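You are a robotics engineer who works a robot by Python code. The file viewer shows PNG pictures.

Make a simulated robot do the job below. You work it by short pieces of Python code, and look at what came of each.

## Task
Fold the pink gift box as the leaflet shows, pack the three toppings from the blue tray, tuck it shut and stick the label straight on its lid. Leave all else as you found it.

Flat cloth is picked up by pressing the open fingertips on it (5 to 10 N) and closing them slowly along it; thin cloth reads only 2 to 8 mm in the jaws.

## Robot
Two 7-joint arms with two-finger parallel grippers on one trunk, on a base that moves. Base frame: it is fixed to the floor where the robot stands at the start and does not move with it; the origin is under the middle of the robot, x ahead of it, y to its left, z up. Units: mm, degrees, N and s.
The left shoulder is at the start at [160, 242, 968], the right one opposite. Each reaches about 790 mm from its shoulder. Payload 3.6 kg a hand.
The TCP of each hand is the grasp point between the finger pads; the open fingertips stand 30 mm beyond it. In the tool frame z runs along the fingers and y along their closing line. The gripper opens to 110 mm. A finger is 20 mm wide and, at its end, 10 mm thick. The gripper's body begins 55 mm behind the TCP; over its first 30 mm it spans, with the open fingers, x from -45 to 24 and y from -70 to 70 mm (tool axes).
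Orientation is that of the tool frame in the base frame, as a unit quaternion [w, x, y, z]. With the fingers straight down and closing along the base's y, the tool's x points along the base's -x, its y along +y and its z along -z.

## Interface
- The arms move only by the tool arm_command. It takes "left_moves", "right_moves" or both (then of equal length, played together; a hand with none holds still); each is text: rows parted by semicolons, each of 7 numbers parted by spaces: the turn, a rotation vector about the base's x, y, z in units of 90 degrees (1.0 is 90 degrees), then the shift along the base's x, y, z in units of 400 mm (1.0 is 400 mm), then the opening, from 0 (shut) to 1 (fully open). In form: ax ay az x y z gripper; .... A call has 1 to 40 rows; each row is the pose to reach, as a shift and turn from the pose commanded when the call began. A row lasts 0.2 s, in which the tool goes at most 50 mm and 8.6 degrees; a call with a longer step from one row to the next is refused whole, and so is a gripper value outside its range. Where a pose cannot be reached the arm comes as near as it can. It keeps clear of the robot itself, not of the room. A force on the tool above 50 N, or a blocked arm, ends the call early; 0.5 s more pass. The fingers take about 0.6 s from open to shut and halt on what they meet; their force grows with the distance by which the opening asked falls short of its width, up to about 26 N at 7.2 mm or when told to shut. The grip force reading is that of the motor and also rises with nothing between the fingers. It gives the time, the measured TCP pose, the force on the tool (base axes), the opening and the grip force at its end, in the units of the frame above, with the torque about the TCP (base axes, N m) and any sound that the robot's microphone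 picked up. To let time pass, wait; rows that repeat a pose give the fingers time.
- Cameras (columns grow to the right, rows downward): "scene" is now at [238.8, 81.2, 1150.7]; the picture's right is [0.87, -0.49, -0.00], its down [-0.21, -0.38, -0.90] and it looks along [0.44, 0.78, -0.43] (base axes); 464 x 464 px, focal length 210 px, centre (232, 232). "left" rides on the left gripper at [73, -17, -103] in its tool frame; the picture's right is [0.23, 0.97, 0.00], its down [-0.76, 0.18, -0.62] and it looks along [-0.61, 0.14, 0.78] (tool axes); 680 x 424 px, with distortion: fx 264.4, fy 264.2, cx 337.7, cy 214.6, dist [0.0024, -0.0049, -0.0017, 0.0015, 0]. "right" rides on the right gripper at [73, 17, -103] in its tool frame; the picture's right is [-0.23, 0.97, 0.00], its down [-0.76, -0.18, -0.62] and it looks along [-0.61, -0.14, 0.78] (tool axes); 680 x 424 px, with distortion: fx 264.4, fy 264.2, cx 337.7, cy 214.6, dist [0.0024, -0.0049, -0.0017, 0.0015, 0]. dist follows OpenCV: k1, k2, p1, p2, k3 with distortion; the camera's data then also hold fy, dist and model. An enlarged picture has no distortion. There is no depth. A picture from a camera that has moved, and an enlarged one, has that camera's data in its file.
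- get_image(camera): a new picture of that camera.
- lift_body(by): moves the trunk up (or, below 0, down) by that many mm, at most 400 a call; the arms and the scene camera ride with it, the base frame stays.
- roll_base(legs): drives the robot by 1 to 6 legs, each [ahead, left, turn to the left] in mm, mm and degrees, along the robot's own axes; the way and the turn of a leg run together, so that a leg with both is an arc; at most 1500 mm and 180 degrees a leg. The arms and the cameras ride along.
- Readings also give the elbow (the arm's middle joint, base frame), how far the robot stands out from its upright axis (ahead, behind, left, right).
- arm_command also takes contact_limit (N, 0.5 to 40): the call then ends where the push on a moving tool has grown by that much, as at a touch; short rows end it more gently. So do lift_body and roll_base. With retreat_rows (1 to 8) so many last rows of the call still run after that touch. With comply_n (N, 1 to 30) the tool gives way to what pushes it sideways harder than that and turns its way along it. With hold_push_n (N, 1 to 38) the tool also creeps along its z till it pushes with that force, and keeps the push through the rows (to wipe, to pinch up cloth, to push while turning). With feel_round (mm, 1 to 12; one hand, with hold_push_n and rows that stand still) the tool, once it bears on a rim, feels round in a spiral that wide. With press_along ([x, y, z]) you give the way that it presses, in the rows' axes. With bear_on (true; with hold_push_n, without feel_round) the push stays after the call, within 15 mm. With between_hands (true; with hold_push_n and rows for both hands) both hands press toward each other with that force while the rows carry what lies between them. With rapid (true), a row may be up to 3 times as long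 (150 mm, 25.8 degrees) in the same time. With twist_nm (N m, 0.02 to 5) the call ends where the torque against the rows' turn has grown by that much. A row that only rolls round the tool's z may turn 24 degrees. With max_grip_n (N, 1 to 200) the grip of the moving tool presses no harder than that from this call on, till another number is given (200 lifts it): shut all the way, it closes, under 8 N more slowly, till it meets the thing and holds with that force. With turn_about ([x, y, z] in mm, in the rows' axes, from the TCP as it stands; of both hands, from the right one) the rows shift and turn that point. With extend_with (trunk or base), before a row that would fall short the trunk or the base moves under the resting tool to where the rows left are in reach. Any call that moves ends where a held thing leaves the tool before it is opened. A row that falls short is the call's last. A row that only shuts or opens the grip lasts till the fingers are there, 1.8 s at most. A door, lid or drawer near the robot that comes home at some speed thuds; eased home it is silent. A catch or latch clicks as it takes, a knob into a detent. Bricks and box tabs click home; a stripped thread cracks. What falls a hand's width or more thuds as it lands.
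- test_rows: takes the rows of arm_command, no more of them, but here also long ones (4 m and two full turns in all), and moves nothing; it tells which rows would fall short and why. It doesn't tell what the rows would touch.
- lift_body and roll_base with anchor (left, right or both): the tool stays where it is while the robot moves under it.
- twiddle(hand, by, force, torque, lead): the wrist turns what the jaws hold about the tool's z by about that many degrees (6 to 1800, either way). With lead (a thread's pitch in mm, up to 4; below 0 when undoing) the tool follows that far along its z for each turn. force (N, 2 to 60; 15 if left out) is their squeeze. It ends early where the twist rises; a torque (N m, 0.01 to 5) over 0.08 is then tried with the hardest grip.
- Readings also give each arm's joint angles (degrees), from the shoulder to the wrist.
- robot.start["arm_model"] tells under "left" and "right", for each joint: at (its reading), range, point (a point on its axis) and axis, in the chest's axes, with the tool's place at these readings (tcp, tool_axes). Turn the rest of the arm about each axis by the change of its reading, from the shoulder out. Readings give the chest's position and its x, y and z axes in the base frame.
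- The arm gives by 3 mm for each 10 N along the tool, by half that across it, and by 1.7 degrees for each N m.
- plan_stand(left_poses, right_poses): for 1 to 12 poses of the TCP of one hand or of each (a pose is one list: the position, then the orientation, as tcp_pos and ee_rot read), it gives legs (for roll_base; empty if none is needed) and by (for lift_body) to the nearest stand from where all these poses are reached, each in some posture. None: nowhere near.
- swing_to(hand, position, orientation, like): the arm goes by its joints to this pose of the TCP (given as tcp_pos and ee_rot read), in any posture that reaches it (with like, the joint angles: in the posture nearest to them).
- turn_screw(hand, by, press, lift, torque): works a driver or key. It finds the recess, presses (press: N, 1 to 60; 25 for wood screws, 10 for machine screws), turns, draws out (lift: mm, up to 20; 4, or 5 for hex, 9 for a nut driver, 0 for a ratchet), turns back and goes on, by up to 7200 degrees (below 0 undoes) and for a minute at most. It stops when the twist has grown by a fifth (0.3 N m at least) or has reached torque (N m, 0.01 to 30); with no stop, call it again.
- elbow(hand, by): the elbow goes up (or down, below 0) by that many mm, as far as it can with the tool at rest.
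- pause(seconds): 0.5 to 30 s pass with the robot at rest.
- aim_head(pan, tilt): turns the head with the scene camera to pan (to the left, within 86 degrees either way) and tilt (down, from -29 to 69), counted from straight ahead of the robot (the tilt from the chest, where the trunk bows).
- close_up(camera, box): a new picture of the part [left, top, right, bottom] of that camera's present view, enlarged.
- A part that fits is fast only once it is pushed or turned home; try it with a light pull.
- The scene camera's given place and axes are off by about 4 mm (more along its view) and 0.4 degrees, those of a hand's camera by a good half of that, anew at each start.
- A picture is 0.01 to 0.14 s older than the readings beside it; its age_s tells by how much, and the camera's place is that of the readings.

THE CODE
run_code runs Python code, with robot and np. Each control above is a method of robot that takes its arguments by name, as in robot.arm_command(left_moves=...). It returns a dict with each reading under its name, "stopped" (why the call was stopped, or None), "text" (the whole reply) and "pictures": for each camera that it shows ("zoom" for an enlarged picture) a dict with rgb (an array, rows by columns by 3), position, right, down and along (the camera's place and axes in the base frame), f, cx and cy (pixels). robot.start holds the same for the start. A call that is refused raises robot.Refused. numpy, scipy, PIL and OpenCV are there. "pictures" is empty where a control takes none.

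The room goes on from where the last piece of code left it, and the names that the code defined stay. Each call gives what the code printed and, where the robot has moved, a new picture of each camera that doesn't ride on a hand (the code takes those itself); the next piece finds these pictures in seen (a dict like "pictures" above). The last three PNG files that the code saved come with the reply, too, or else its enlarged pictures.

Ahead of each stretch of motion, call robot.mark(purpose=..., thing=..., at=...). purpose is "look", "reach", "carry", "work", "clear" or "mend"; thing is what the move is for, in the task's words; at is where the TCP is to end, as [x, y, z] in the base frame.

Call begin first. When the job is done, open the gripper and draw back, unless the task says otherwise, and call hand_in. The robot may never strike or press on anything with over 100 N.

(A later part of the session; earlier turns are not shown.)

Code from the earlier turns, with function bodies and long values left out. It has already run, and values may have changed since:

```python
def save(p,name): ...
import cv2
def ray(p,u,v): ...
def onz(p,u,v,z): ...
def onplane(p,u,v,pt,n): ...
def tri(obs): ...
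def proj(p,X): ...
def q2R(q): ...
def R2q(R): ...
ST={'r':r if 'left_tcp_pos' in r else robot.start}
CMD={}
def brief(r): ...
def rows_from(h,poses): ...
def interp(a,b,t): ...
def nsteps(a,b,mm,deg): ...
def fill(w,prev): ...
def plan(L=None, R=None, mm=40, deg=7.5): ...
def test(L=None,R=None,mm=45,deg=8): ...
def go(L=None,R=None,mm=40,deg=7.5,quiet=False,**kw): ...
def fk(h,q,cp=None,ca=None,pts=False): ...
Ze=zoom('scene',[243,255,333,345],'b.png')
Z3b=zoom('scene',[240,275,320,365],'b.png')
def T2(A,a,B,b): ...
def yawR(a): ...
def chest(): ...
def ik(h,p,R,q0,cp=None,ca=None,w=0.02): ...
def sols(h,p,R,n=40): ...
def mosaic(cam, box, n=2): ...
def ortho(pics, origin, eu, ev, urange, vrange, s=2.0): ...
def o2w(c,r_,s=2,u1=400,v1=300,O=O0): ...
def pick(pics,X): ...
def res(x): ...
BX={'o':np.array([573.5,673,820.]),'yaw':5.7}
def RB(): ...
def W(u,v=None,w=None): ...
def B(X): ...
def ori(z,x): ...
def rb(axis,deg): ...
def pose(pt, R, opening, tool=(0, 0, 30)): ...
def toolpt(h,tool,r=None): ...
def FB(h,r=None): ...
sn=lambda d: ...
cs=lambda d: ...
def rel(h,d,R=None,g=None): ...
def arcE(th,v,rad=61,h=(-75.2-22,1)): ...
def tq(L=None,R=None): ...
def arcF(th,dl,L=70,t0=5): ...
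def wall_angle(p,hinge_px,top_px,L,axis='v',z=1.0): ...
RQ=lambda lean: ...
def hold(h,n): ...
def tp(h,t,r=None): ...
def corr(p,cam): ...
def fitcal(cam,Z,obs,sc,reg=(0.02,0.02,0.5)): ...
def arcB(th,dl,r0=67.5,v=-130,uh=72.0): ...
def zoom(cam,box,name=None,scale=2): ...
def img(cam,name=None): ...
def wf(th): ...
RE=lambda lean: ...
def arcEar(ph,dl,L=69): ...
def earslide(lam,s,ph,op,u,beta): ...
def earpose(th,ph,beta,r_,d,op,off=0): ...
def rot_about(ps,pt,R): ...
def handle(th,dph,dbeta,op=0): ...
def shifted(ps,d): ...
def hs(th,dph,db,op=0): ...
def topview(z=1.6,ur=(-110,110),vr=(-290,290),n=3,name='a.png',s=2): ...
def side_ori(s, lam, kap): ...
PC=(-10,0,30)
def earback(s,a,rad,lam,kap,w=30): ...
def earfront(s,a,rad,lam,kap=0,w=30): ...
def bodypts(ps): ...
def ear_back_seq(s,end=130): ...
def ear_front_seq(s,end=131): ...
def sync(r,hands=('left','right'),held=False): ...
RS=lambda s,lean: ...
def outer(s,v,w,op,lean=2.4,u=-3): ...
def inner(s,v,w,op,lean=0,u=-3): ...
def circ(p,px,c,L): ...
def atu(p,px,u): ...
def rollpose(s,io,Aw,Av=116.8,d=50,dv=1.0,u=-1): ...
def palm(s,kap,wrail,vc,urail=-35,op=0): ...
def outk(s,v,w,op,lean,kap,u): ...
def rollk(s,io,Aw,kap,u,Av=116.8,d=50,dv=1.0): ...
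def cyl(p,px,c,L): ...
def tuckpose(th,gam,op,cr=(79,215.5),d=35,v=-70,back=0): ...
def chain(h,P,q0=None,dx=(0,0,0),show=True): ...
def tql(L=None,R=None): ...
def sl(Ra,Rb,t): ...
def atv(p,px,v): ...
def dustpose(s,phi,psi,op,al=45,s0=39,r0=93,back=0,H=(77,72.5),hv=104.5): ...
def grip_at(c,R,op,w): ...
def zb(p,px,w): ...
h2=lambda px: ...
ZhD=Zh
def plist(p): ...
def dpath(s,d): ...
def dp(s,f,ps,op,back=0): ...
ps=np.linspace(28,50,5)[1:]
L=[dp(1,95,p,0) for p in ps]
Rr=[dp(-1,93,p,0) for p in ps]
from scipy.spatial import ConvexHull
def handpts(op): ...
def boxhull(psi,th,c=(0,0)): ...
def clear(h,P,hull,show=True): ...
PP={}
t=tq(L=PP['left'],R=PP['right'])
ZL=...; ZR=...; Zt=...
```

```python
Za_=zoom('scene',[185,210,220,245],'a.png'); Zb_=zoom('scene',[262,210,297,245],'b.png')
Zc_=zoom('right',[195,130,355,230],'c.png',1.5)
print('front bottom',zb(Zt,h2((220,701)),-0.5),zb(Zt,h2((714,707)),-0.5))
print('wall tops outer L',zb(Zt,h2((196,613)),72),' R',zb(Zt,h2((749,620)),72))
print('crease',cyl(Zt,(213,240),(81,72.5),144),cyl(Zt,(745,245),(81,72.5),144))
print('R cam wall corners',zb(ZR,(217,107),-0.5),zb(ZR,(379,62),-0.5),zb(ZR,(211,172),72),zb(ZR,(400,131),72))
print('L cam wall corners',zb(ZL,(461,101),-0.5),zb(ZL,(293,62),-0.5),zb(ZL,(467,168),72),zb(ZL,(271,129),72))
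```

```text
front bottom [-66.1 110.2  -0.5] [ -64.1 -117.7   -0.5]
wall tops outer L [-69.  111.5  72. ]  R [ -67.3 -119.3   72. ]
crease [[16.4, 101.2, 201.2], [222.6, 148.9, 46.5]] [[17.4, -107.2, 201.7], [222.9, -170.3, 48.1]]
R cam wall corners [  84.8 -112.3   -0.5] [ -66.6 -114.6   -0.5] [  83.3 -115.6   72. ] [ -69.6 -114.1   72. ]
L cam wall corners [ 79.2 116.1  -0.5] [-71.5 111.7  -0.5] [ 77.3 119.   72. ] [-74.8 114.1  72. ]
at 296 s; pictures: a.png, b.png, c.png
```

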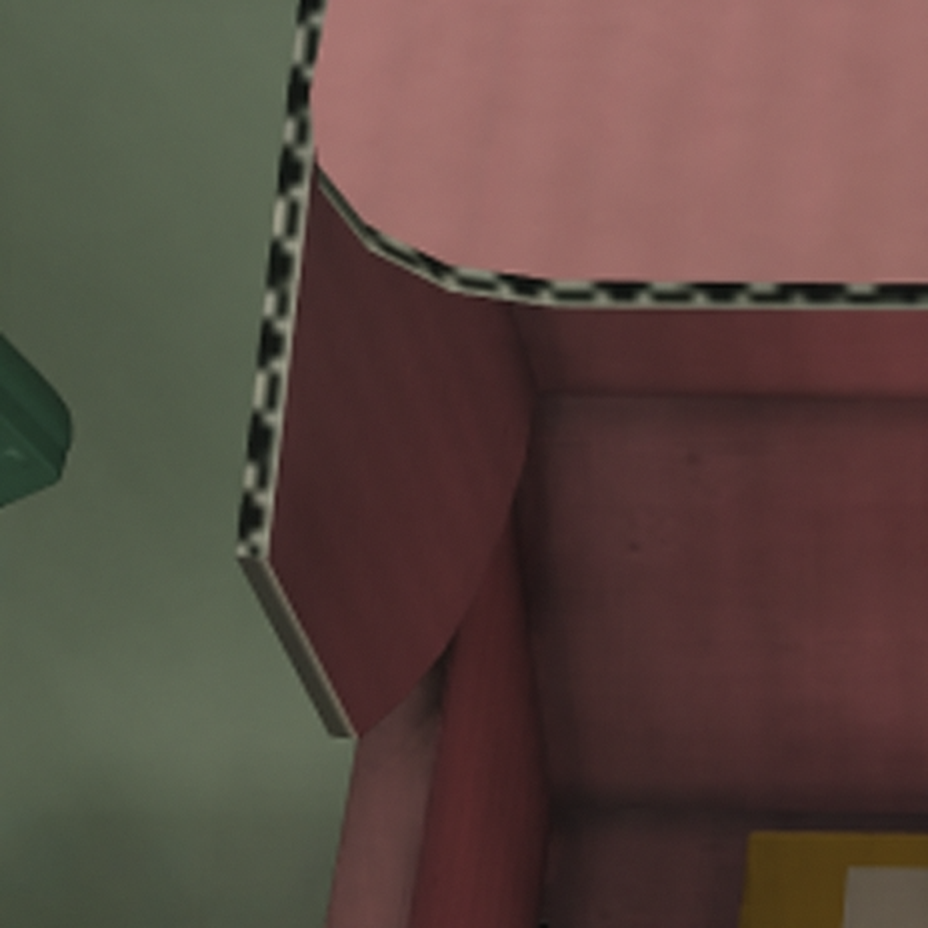

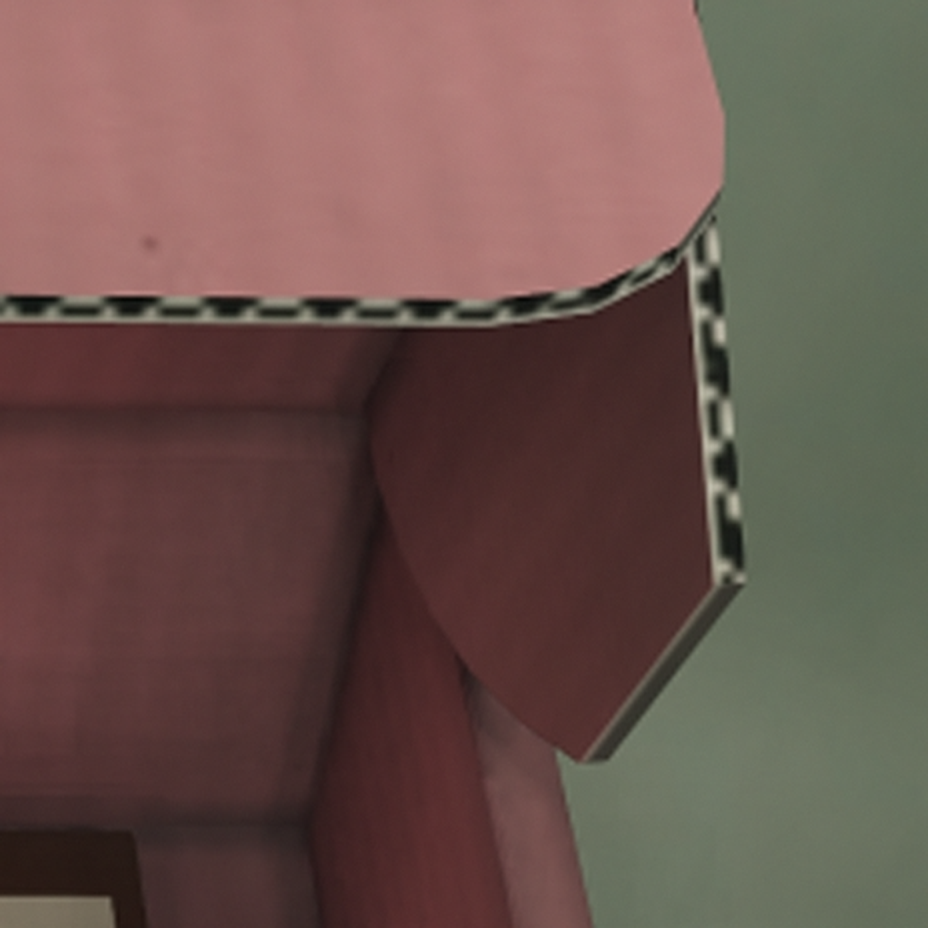

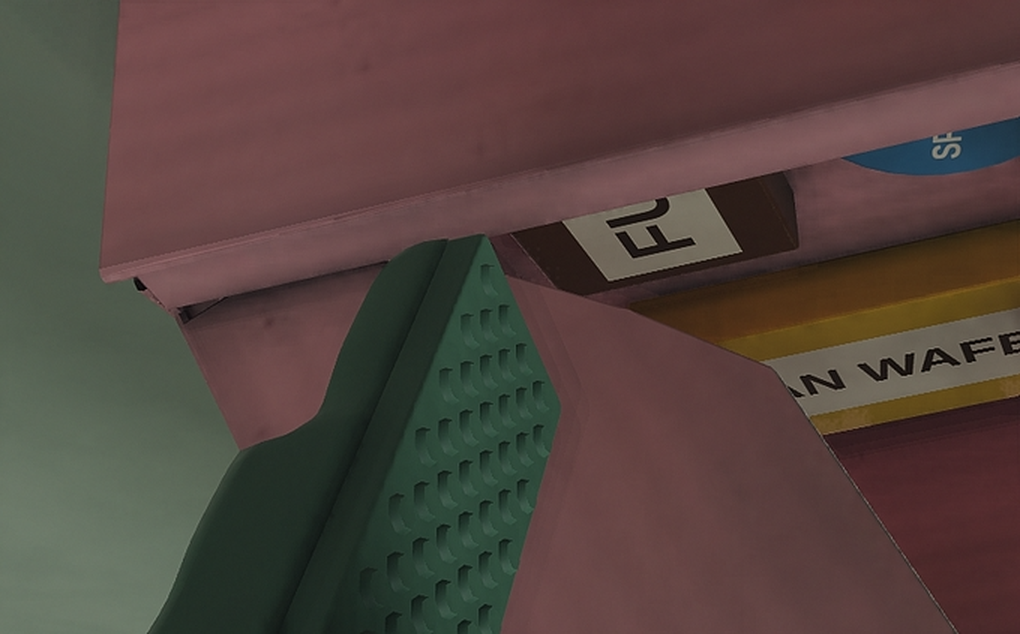

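```python
BX['o']=W(6.5,-1.5,0); BX['yaw']+=0.8; print(BX)
HH=np.array([76,72.5]); VV=-25
def lidgeo(psi,th):
    cr=HH+143.5*np.array([-sn(psi),cs(psi)]); et=np.array([-sn(psi+th),cs(psi+th)]); nt=np.array([-cs(psi+th)*-1,sn(psi+th)])
    return cr,et,nt
def vpose(psi,th,kap,c=32,gapA=0,lift=0,show=False):
    cr,et,nt=lidgeo(psi,th); C=cr+c*et+(1.5+lift)*nt
    yv=np.array([cs(kap),sn(kap)]); nl=np.array([cs(psi),sn(psi)])
    op=(1.5+gapA-(C-HH)@nl)/(yv@nl); A=C+op*yv
    if show: print(psi,th,'cr',cr.round(),'tip',(cr+66*et).round(),'C',C.round(),'A',A.round(),'op',round(op,1),'a',round(np.linalg.norm(A-cr)))
    M=(A+C)/2
    return pose([M[0],VV,M[1]],side_ori(-1,0,kap),op)
SCH=[(26,65,8,32,14,12),(26,65,8,32,10,2),(33,70,10,32,6,0),(40,78,13,32,3,0),(46,87,17,32,1,0),(52,96,21,32,0,0),(57,103,25,32,0,0),(61,105,27,32,0,0),(66,105,29,32,0,0),(71,103,30,32,0,0)]
VP=[vpose(*x,show=True) for x in SCH]
RL=side_ori(1,28,0)
L=[pose([-24,128,98],RL,66,PC),pose([-22,113,84],RL,66,PC),pose([-22,110.5,79],RL,66,PC)]
R0_=CMD['right'][1]
Rr=[pose([-14,-146,195],sl(R0_,VP[0][1],0.4),60),pose([2,-95,226],sl(R0_,VP[0][1],0.8),55),VP[0]]
clear('right',Rr,boxhull(26,65)); clear('left',L,boxhull(26,65))
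print(tql(R=Rr+VP[1:]))
```

```text
{'o': array([562.9, 672.5, 821. ]), 'yaw': 5.2}
26 65 cr [ 13. 201.] tip [-53. 200.] C [-19. 214.] A [ 21. 220.] op 40.8 a 20
26 65 cr [ 13. 201.] tip [-53. 200.] C [-19. 204.] A [ 22. 210.] op 41.0 a 12
33 70 cr [ -2. 193.] tip [-66. 178.] C [-34. 187.] A [  6. 194.] op 40.3 a 8
40 78 cr [-16. 182.] tip [-75. 151.] C [-45. 169.] A [ -6. 178.] op 39.8 a 11
46 87 cr [-27. 172.] tip [-75. 127.] C [-52. 151.] A [-14. 163.] op 39.3 a 16
52 96 cr [-37. 161.] tip [-72. 105.] C [-55. 135.] A [-19. 149.] op 39.1 a 22
57 103 cr [-44. 151.] tip [-67.  89.] C [-57. 121.] A [-21. 138.] op 38.9 a 26
61 105 cr [-50. 142.] tip [-65.  78.] C [-59. 111.] A [-23. 129.] op 39.6 a 29
66 105 cr [-55. 131.] tip [-65.  66.] C [-62.  99.] A [-26. 119.] op 41.1 a 32
71 103 cr [-60. 119.] tip [-67.  54.] C [-65.  88.] A [-27. 109.] op 43.7 a 34
right 7 [(35, 137), (33, 164), (31, 191), (9, 206), (20, 222), (16, 218), (12, 214)]
left 3 [(22, 90), (7, 76), (5, 71)]
every row is in reach
at 296 s; pictures: scene
```

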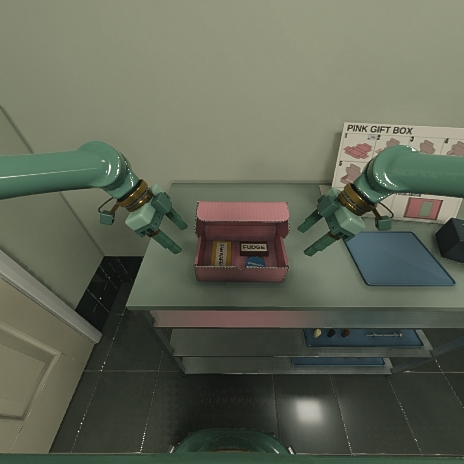

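```python
def vpose(psi,th,kap,c=32,lift=0,op=40,show=False):
    cr,et,nt=lidgeo(psi,th); C=cr+c*et+(1.2+lift)*nt
    yv=np.array([cs(kap),sn(kap)]); nl=np.array([cs(psi),sn(psi)]); A=C+op*yv
    if show: print(psi,th,'tip',(cr+66*et).round(),'C',C.round(),'gapA',round((A-HH)@nl-1.2,1),'a',round(np.linalg.norm(A-cr)))
    M=(A+C)/2
    return pose([M[0],VV,M[1]],side_ori(-1,0,kap),op)
SCH=[(26,65,8,32,12),(26,65,8,32,2),(33,70,10),(40,78,13),(46,87,17),(52,96,21),(57,103,25),(61,105,27),(66,105,31),(71,103,35)]
VP=[vpose(*x,show=True) for x in SCH]
Rr=[pose([-14,-150,200],sl(R0_,VP[0][1],0.35),60),pose([0,-100,228],sl(R0_,VP[0][1],0.75),48),VP[0]]
clear('right',Rr,boxhull(26,65))
robot.mark(purpose='reach',thing='lid of the pink gift box',at=list(VP[1][0]))
r=go(L=L,R=Rr)
print(toolpt('left',PC),FB('left'))
r=hold('left',22); print(toolpt('left',PC))
ZL=img('left','b.png'); ZR=img('right','c.png')
Zt=zoom('scene',[160,160,320,320],'a.png')
```

```text
26 65 tip [-53. 200.] C [-19. 214.] gapA 13.4 a 20
26 65 tip [-53. 200.] C [-19. 204.] gapA 9.2 a 11
33 70 tip [-66. 178.] C [-34. 187.] gapA 6.0 a 8
40 78 tip [-75. 151.] C [-45. 168.] gapA 3.4 a 11
46 87 tip [-75. 127.] C [-51. 151.] gapA 1.9 a 17
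52 96 tip [-72. 105.] C [-55. 134.] gapA 1.1 a 23
57 103 tip [-67.  89.] C [-56. 121.] gapA 1.3 a 27
61 105 tip [-65.  78.] C [-58. 111.] gapA 0.7 a 30
66 105 tip [-65.  66.] C [-61.  99.] gapA 0.3 a 30
71 103 tip [-67.  54.] C [-64.  88.] gapA -0.3 a 30
right 7 [(36, 138), (36, 167), (35, 196), (14, 210), (22, 224), (17, 219), (12, 214)]
t=297.9 stopped=None
 left p=[527.5, 803.3, 922.6] z=[0.04, -0.46, -0.88] y=[1.0, 0.09, 0.0] F=[0.3, 0.9, 0.2] T=[-0.02, -0.01, 0.0] open=65.6 grip=0.2
 right p=[562.2, 649.6, 1070.1] z=[0.14, 0.01, -0.99] y=[-0.99, -0.09, -0.14] F=[0.5, -0.7, 0.0] T=[0.01, 0.02, 0.03] open=39.8 grip=0.1
  >left joints allow a turn about the tool's z of: [160.0, -230.0]
  >right joints allow a turn about the tool's z of: [190.0, -220.0]
[-23.3 110.7  79.7] [0.4 0.9 0.2]
  !! left is 8.4 off its aim
hold left None [-22.8 127.   66. ] [-2.4  3.7 22.2]
[-22.7 109.5  75.6]
at 299 s; pictures: scene, b.png, c.png, a.png
```

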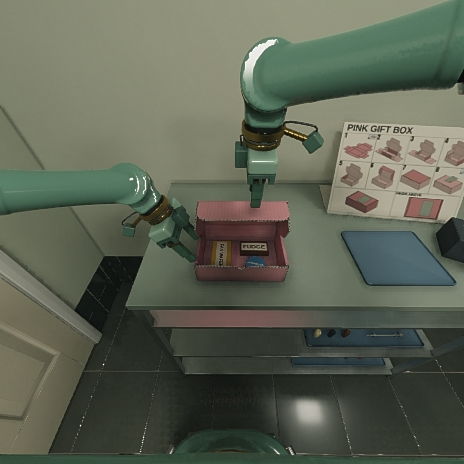

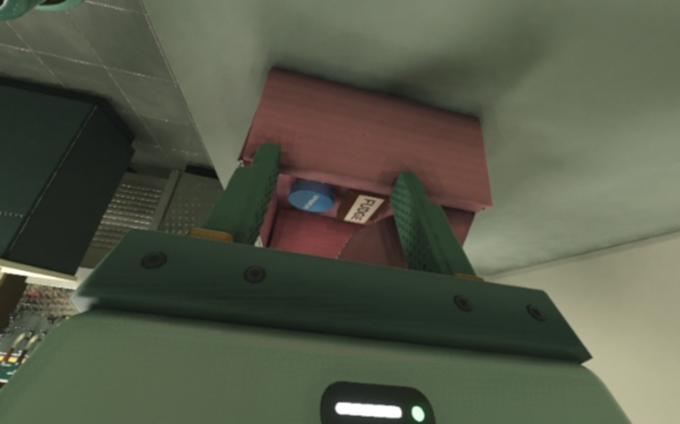

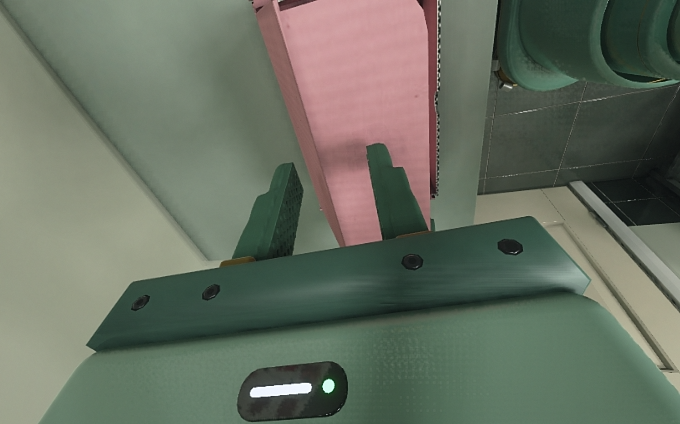

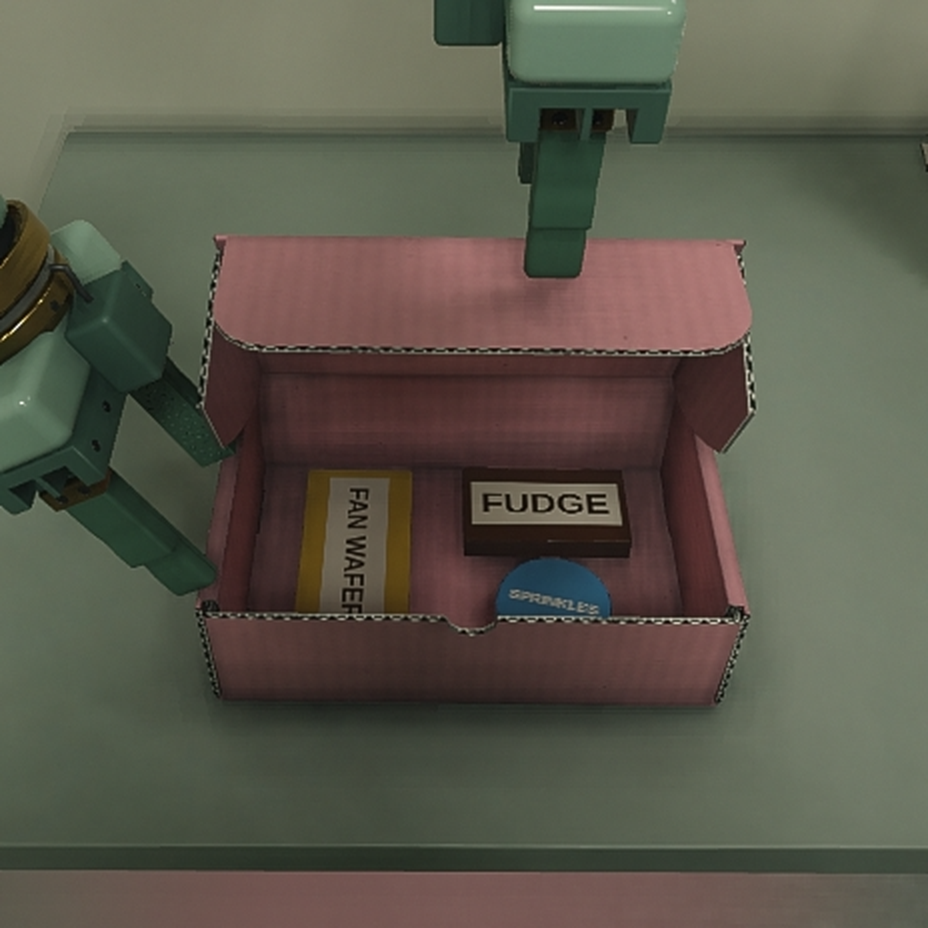

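```python
robot.mark(purpose='work',thing='lid of the pink gift box',at=list(VP[-1][0]))
r=go(R=VP[1:8],mm=9)
print(FB('right'),FB('left'))
ZR=img('right','c.png')
Zt=zoom('scene',[160,160,320,320],'a.png')
```

```text
!! right is 4.7 off its aim
t=303.0 stopped=None
 left p=[528.3, 802.1, 918.1] z=[0.05, -0.48, -0.88] y=[1.0, 0.1, 0.0] F=[-1.8, 2.1, 20.4] T=[-0.31, 0.31, -0.03] open=65.3 grip=0.1
 right p=[507.3, 643.1, 970.8] z=[0.45, 0.05, -0.89] y=[-0.89, -0.08, -0.45] F=[-4.9, -0.9, 4.5] T=[0.0, 0.11, 0.0] open=40.5 grip=2.3
  >right joints allow a turn about the tool's z of: [140.0, -200.0]
[-5.  -0.5  4.5] [-1.6  2.3 20.4]
at 303 s; pictures: scene, c.png, a.png
```

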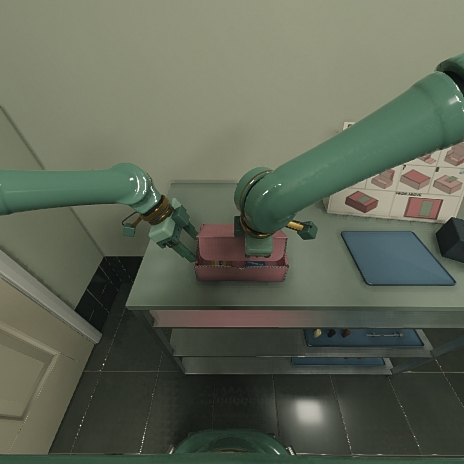

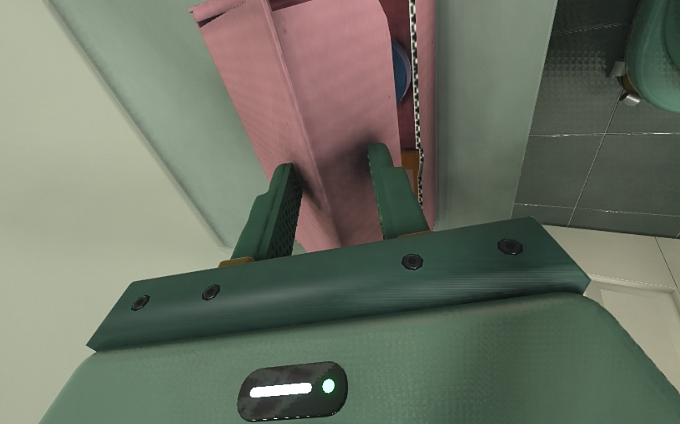

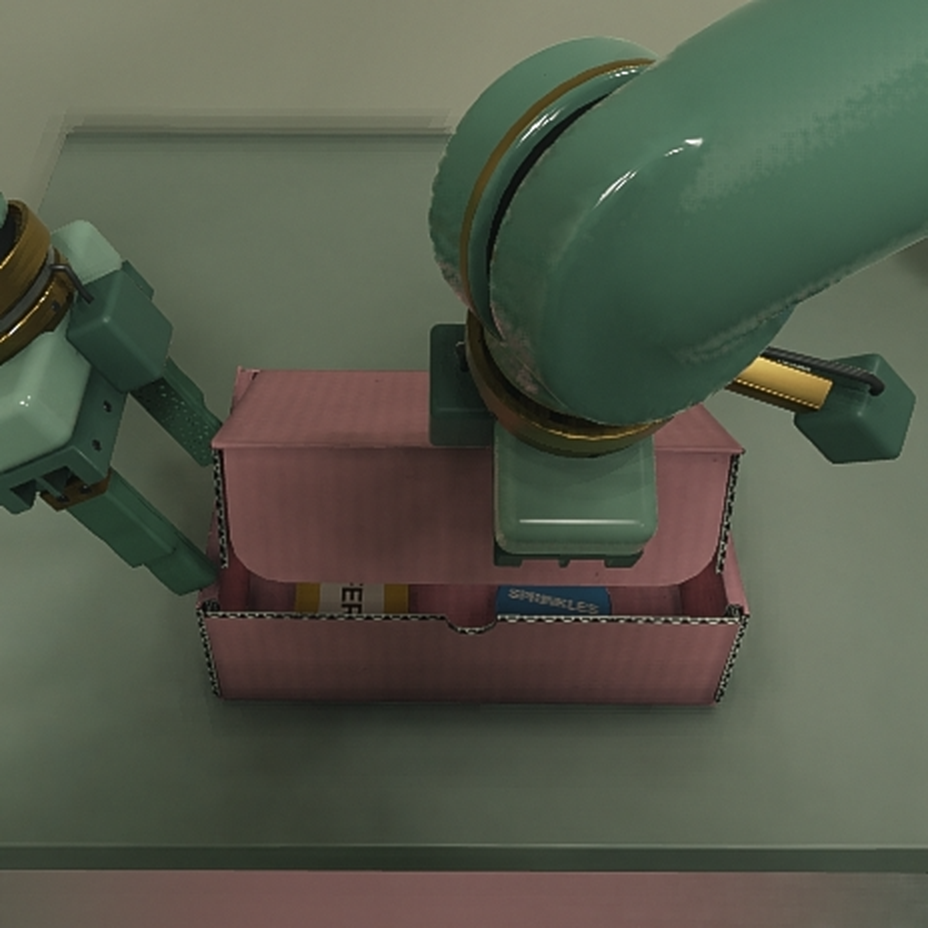

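```python
def line2(p,px):
    o,d=ray(p,*px); return B(o)[[0,2]],RB().inv().apply(d)[[0,2]]
def cross2(a,b):
    t=np.linalg.solve(np.c_[a[1],-b[1]],b[0]-a[0]); return (a[0]+t[0]*a[1]).round(1)
print('tip',cross2(line2(ZR,(394,80)),line2(Zt,h2((600,586)))))
print('wall',cross2(line2(ZR,(414,70)),line2(Zt,h2((600,620)))))
print('crease',cross2(line2(ZR,(290,80)),line2(Zt,h2((690,452)))))
print('C',toolpt('right',(0,20,30)),'A',toolpt('right',(0,-20,30)))
```

```text
tip [-69.4  84.2]
wall [-76.7  70.5]
crease [-41.7 135.5]
C [-62.3 -24.1 114. ] A [-26.6 -24.1 132.1]
at 303 s; pictures: none, as the robot has not moved
```

```python
P=[vpose(64,105.5,29),vpose(68,105,32),vpose(72,102,35)]
r=go(R=P,mm=7)
print(FB('right'),FB('left'))
print('C',toolpt('right',(0,20,30)),'A',toolpt('right',(0,-20,30)))
ZR=img('right','c.png')
Zt=zoom('scene',[160,160,320,320],'a.png')
```

```text
t=304.8 stopped=None
 left p=[528.3, 802.0, 918.1] z=[0.05, -0.48, -0.88] y=[1.0, 0.1, -0.0] F=[-0.8, 0.5, 20.8] T=[-0.36, 0.3, -0.04] open=65.3 grip=0.1
 right p=[497.7, 641.9, 945.2] z=[0.57, 0.06, -0.82] y=[-0.82, -0.08, -0.57] F=[-3.1, -0.5, 3.2] T=[0.02, -0.01, 0.0] open=40.9 grip=3.6
  >right joints allow a turn about the tool's z of: [120.0, -230.0]
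[-3.1 -0.2  3.2] [-0.8  0.6 20.8]
C [-66.8 -24.4  88.2] A [-34.1 -24.4 111.1]
at 305 s; pictures: scene, c.png, a.png
```

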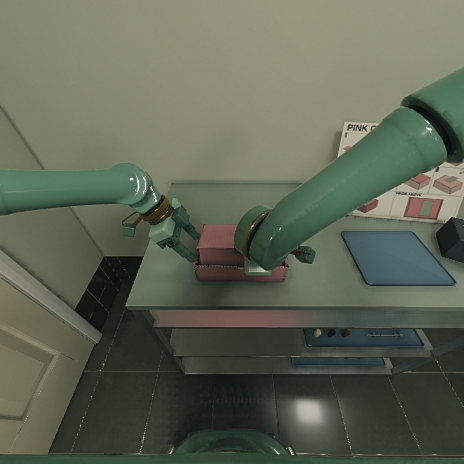

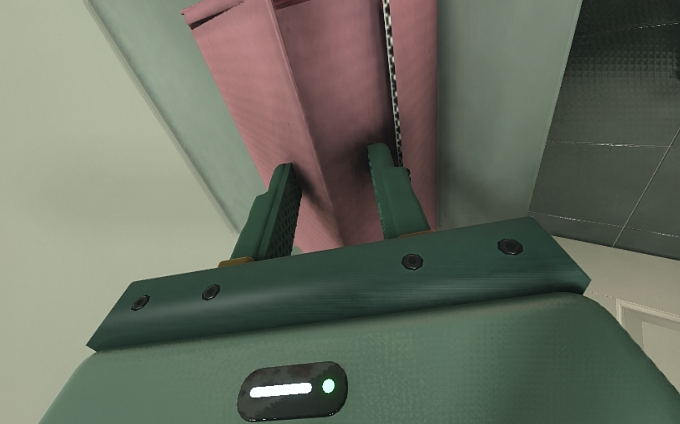

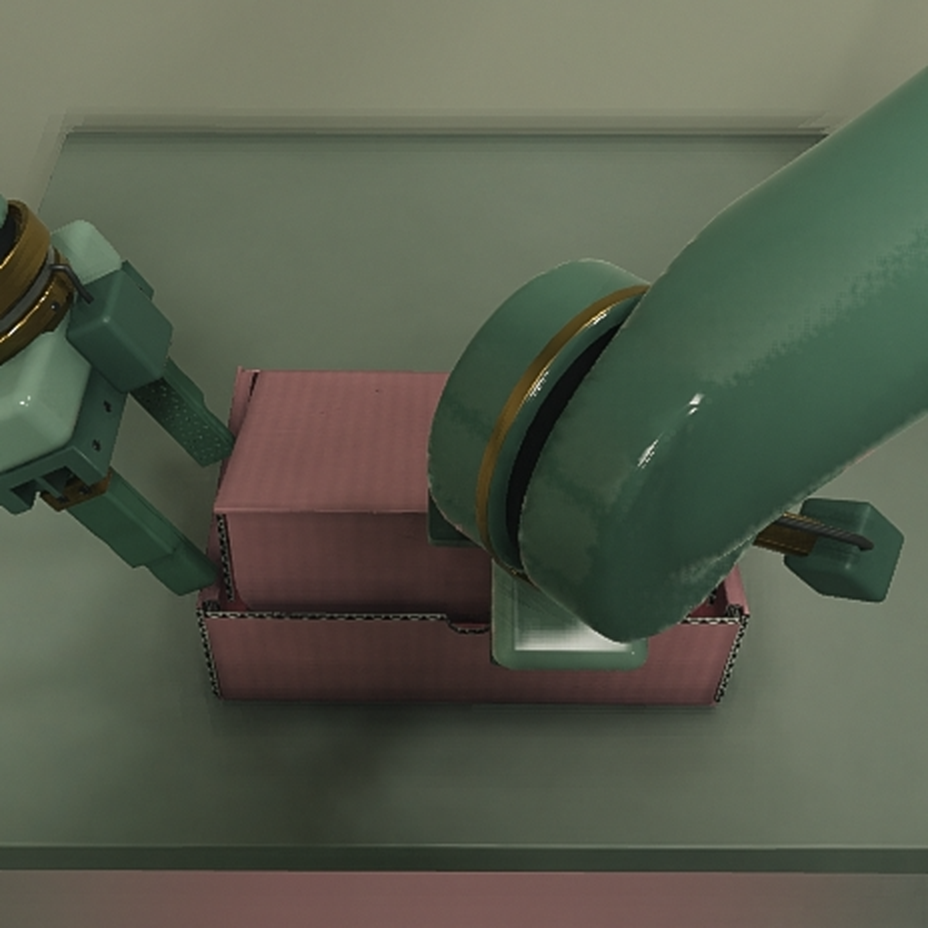

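```python
A0=B(CMD['right'][0]+CMD['right'][1].apply((0,-20,30)))[[0,2]]; rA=np.linalg.norm(A0-HH); psA=np.degrees(np.arctan2(HH[0]-A0[0],A0[1]-HH[1])); print(A0,rA,psA)
def apose(ps,kap,op,dw=0):
    A=HH+rA*np.array([-sn(ps),cs(ps)]); return pose([A[0],VV,A[1]+dw],side_ori(-1,0,kap),op,(0,-op/2,30))
P=[apose(psA+0.5,28,45),apose(psA+1.5,20,52),apose(psA+3,13,60),apose(79,8,60),apose(83,5,60),apose(87,4,60)]
for p in P: print(B(p[0]+p[1].apply((0,p[2]*55+10,30))).round(),end=' ')
r=go(R=P,mm=9)
print(FB('right'),FB('left'),'A',toolpt('right',(0,-30,30)))
r=go(R=[apose(89,4,60,-10)],mm=3,contact_limit=9)
print(FB('right'),FB('left'),'A',toolpt('right',(0,-30,30)))
ZR=img('right','c.png')
Zt=zoom('scene',[160,180,320,340],'a.png')
```

```text
[-32.2 108.1] 113.94868742341806 71.80128320544611
[-81. -25.  81.] [-91. -25.  84.] [-102.  -25.   87.] [-105.  -25.   85.] [-107.  -25.   80.] [-108.  -25.   74.] t=306.4 stopped=None
 left p=[528.1, 802.6, 919.2] z=[0.05, -0.48, -0.88] y=[1.0, 0.1, -0.0] F=[-0.2, 1.0, 20.6] T=[-0.37, 0.28, -0.04] open=65.3 grip=0.0
 right p=[494.0, 641.5, 930.2] z=[0.07, 0.01, -1.0] y=[-0.99, -0.09, -0.07] F=[0.0, -1.1, 2.1] T=[-0.05, -0.06, -0.06] open=59.4 grip=0.0
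  >right joints allow a turn about the tool's z of: [190.0, -200.0]
[-0.1 -1.1  2.1] [-0.1  1.  20.6] A [-39.3 -24.6  81.5]
  !! right is 5.0 off its aim
t=307.9 stopped=None
 left p=[528.0, 802.6, 919.2] z=[0.05, -0.48, -0.88] y=[1.0, 0.1, -0.0] F=[-0.4, 1.7, 22.8] T=[-0.39, 0.35, -0.09] open=65.3 grip=0.1
 right p=[494.5, 640.9, 918.2] z=[0.08, 0.01, -1.0] y=[-0.99, -0.09, -0.08] F=[-1.2, -1.3, 7.8] T=[-0.05, -0.22, 0.0] open=59.1 grip=0.0
  >right joints allow a turn about the tool's z of: [180.0, -200.0]
[-1.3 -1.2  7.8] [-0.2  1.7 22.8] A [-38.7 -25.   69.7]
at 308 s; pictures: scene, c.png, a.png
```

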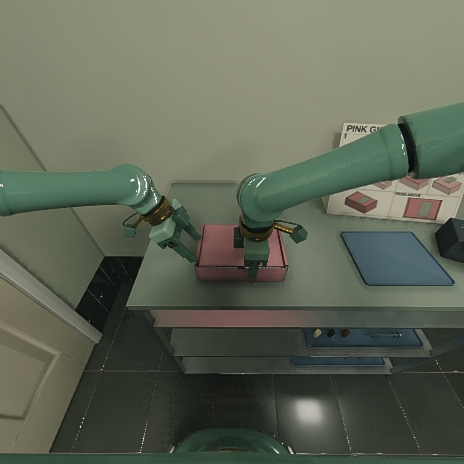

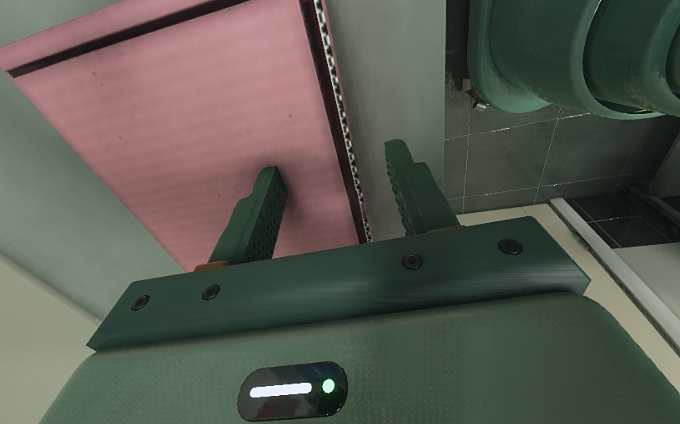

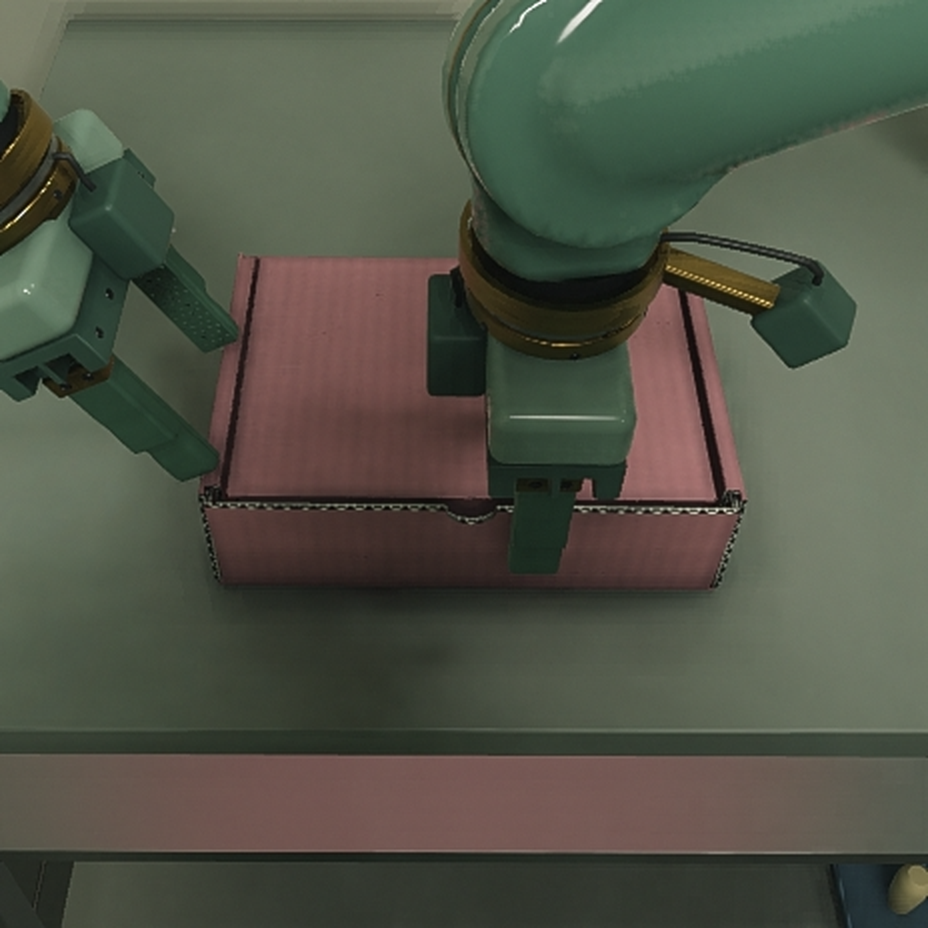

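```python
sync(ST['r'])
Rr=[rel('right',[0,0,10]),rel('right',[-6,-25,45]),rel('right',[-15,-110,75])]
L=[rel('left',[0,2,14]),rel('left',[0,12,36]),rel('left',[8,22,62])]
robot.mark(purpose='clear',thing='lid of the pink gift box',at=list(Rr[-1][0]))
r=go(L=L,R=Rr,mm=[10,30,45])
Zt=zoom('scene',[175,200,305,330],'a.png')
ZR=img('right','c.png'); ZL=img('left','b.png')
```

```text
t=309.8 stopped=None
 left p=[531.6, 826.2, 970.2] z=[0.05, -0.47, -0.88] y=[1.0, 0.09, 0.0] F=[0.1, 0.2, 0.8] T=[-0.01, 0.01, -0.04] open=65.7 grip=0.0
 right p=[491.5, 529.0, 988.4] z=[0.07, 0.01, -1.0] y=[-0.99, -0.09, -0.07] F=[-0.1, 0.3, -0.3] T=[-0.02, 0.0, 0.02] open=59.5 grip=0.0
  >left joints allow a turn about the tool's z of: [160.0, -220.0]
  >right joints allow a turn about the tool's z of: [190.0, -220.0]
at 310 s; pictures: scene, a.png, c.png, b.png
```

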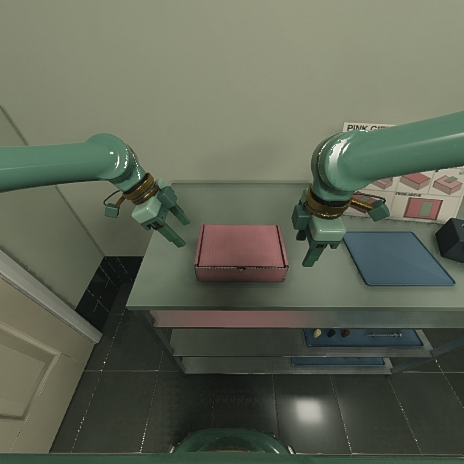

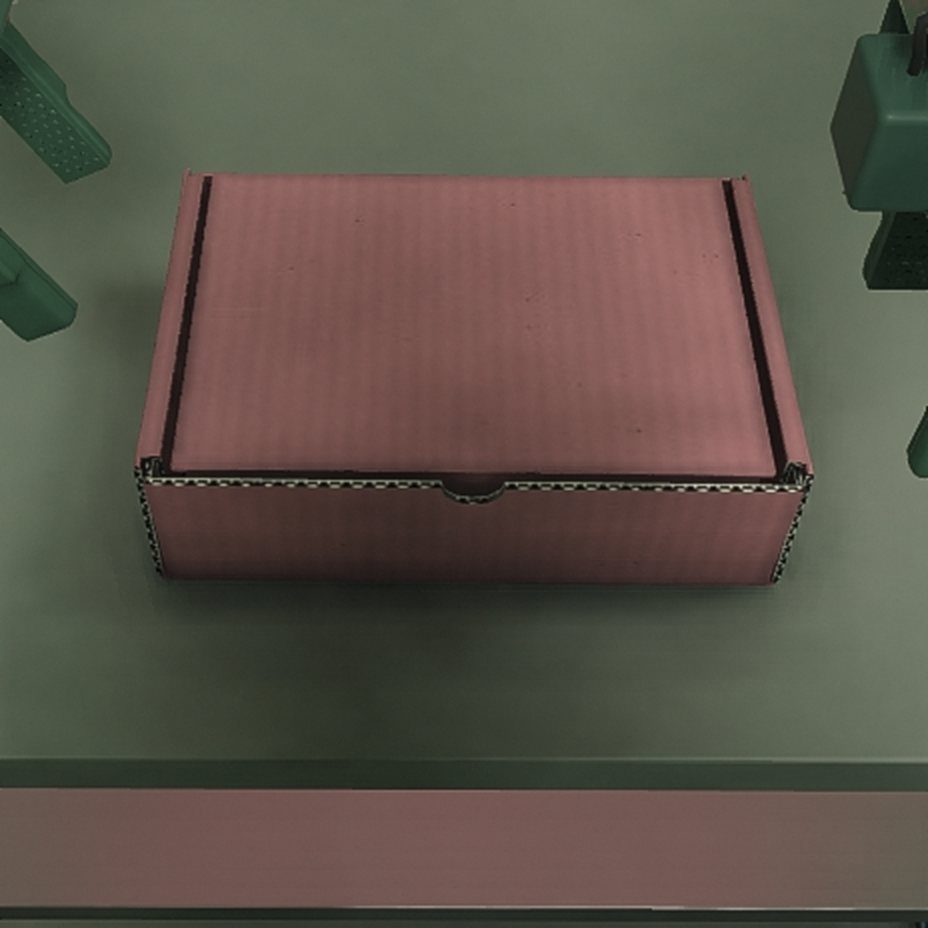

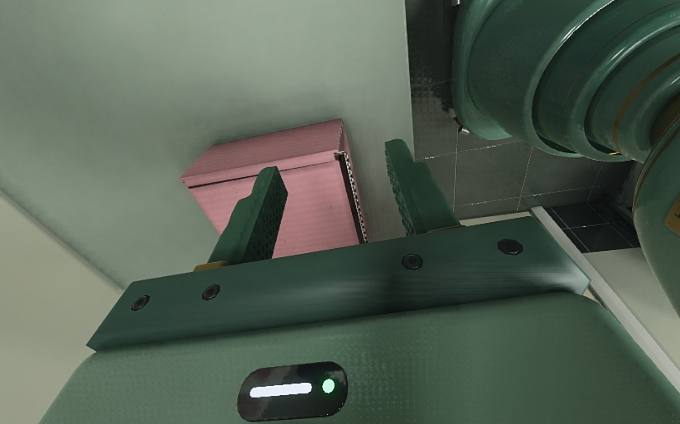

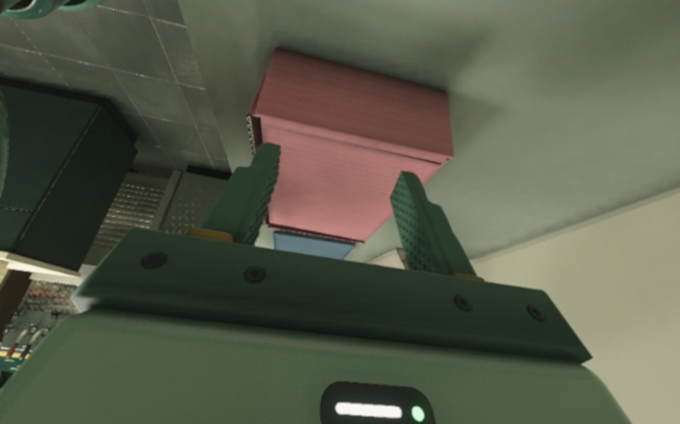

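```python
ZA=zoom('scene',[395,180,455,240],'a.png')
ZB=zoom('scene',[350,115,464,229],'b.png')
```

```text
at 310 s; pictures: a.png, b.png
```

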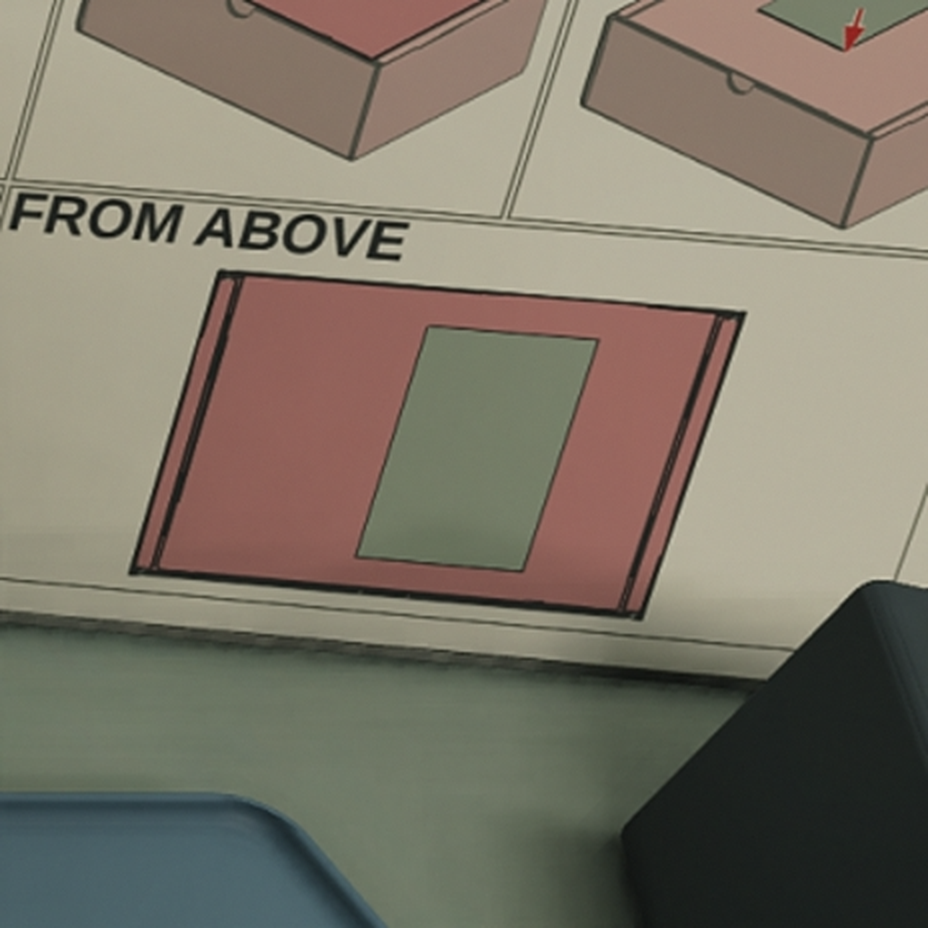

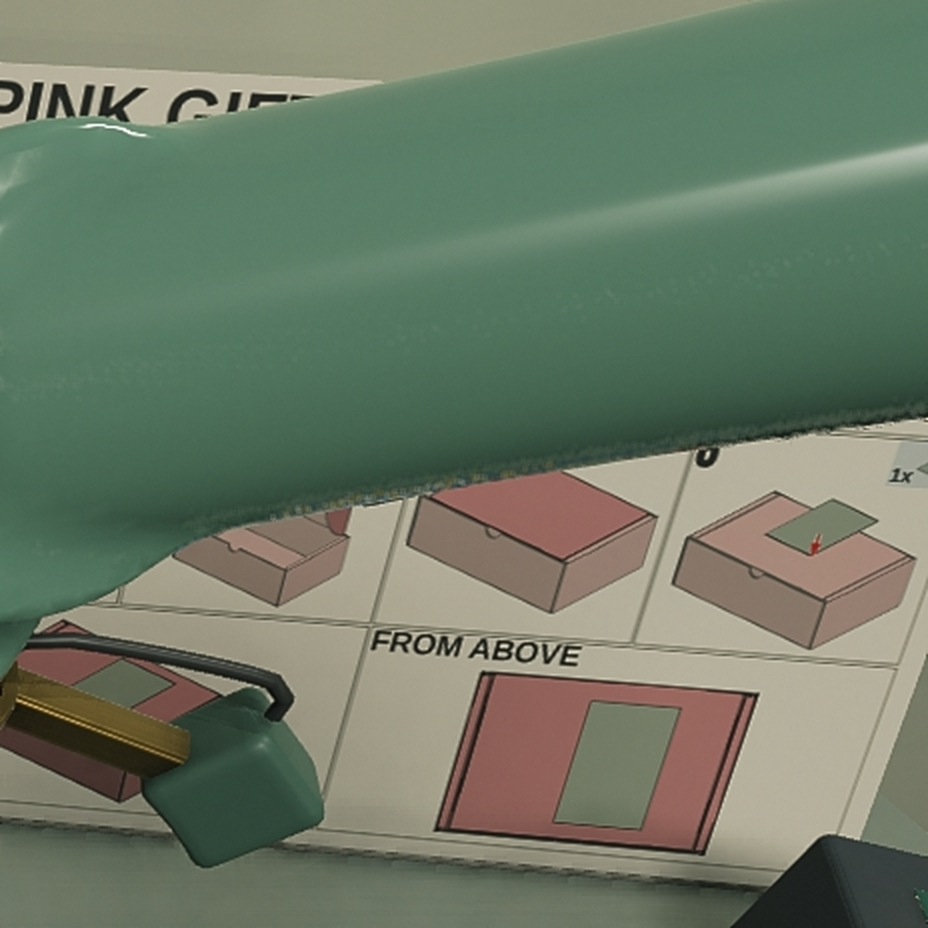

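```python
src=np.float32([(219,271),(744,313),(641,618),(131,573)]); dst=np.float32([(75.5,116.2),(75.5,-116.2),(-75.5,-116.2),(-75.5,116.2)])
Hm=cv2.getPerspectiveTransform(src,dst)
lab=cv2.perspectiveTransform(np.float32([[(428,325),(599,339),(524,571),(356,556)]]),Hm)[0]; print(lab.round(1),lab.mean(0))
print('notch',cv2.perspectiveTransform(np.float32([[(360,593),(408,597)]]),Hm)[0].round(1))
print('lid',[zb(Zt,h2(px),72) for px in[(213,175),(723,179),(776,474),(173,468)]])
print('outer',[zb(Zt,h2(px),72) for px in[(186,173),(749,177),(814,474),(135,467)]])
print('front top',[zb(Zt,h2(px),71) for px in[(180,481),(441,484),(506,485),(770,488)]],'bottom',zb(Zt,h2((163,577)),-0.5),zb(Zt,h2((775,584)),-0.5))
# label on the dispenser from the stored views
for a,b in[((95,434),(218,571)),((497,615),(500,724)),((707,276),(662,429)),((357,159),(411,319))]:
    X,e=tri([(Ze,*h2(a)),(Z3b,*h2(b))]); print(X.round(1),B(X).round(1),e)
print('hand cam',[zb(ZhD,px,72) for px in[(0,37),(107,231),(79,93),(81,113),(28,82)]])
```

```text
[[ 57.8  17.9]
 [ 57.7 -57.9]
 [-57.4 -58.2]
 [-57.2  18. ]] [  0.2 -20.1]
notch [[-75.4  11.1]
 [-75.3 -10.7]]
lid [array([ 73., 102.,  72.]), array([  72.5, -106.5,   72. ]), array([ -73.9, -104. ,   72. ]), array([-73.2, 100.9,  72. ])]
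outer [array([ 74.1, 113.2,  72. ]), array([  73.8, -117.3,   72. ]), array([ -73.7, -116.9,   72. ]), array([-72.9, 113.9,  72. ])]
front top [array([-77.9,  98.1,  71. ]), array([-78.3,   9.7,  71. ]), array([-78.5, -12.3,  71. ]), array([ -78.9, -101.3,   71. ])] bottom [-70.8 113.   -0.5] [ -71.7 -116.6   -0.5]
[607.4  72.3 892.2] [ -10.  -601.7   71.2] [0.1, 0.1]
[580.8   0.3 891.5] [ -43.1 -671.1   70.5] [0.0, 0.0]
[684.9 -39.4 895. ] [  57. -720.   74.] [0.6, 0.6]
[712.1  31.7 894.2] [  90.5 -651.7   73.2] [0.1, 0.1]
hand cam [array([  -9.1, -616. ,   72. ]), array([  89.8, -662.1,   72. ]), array([   9.2, -607.7,   72. ]), array([  16.3, -613.2,   72. ]), array([   3.9, -620.7,   72. ])]
at 310 s; pictures: none, as the robot has not moved
```

```python
robot.mark(purpose='look',thing='label',at=list(map(float,ST['r']['right_tcp_pos'])))
r=robot.aim_head(pan=-30,tilt=40); ST['r']=r if 'right_tcp_pos' in r else ST['r']
S=img('scene')
c=proj(S,W(20,-665,72)); print(c)
ZD=zoom('scene',[int(c[0])-35,int(c[1])-35,int(c[0])+35,int(c[1])+35],'a.png')
```

```text
[327.7 204.4]
at 311 s; pictures: scene, a.png
```

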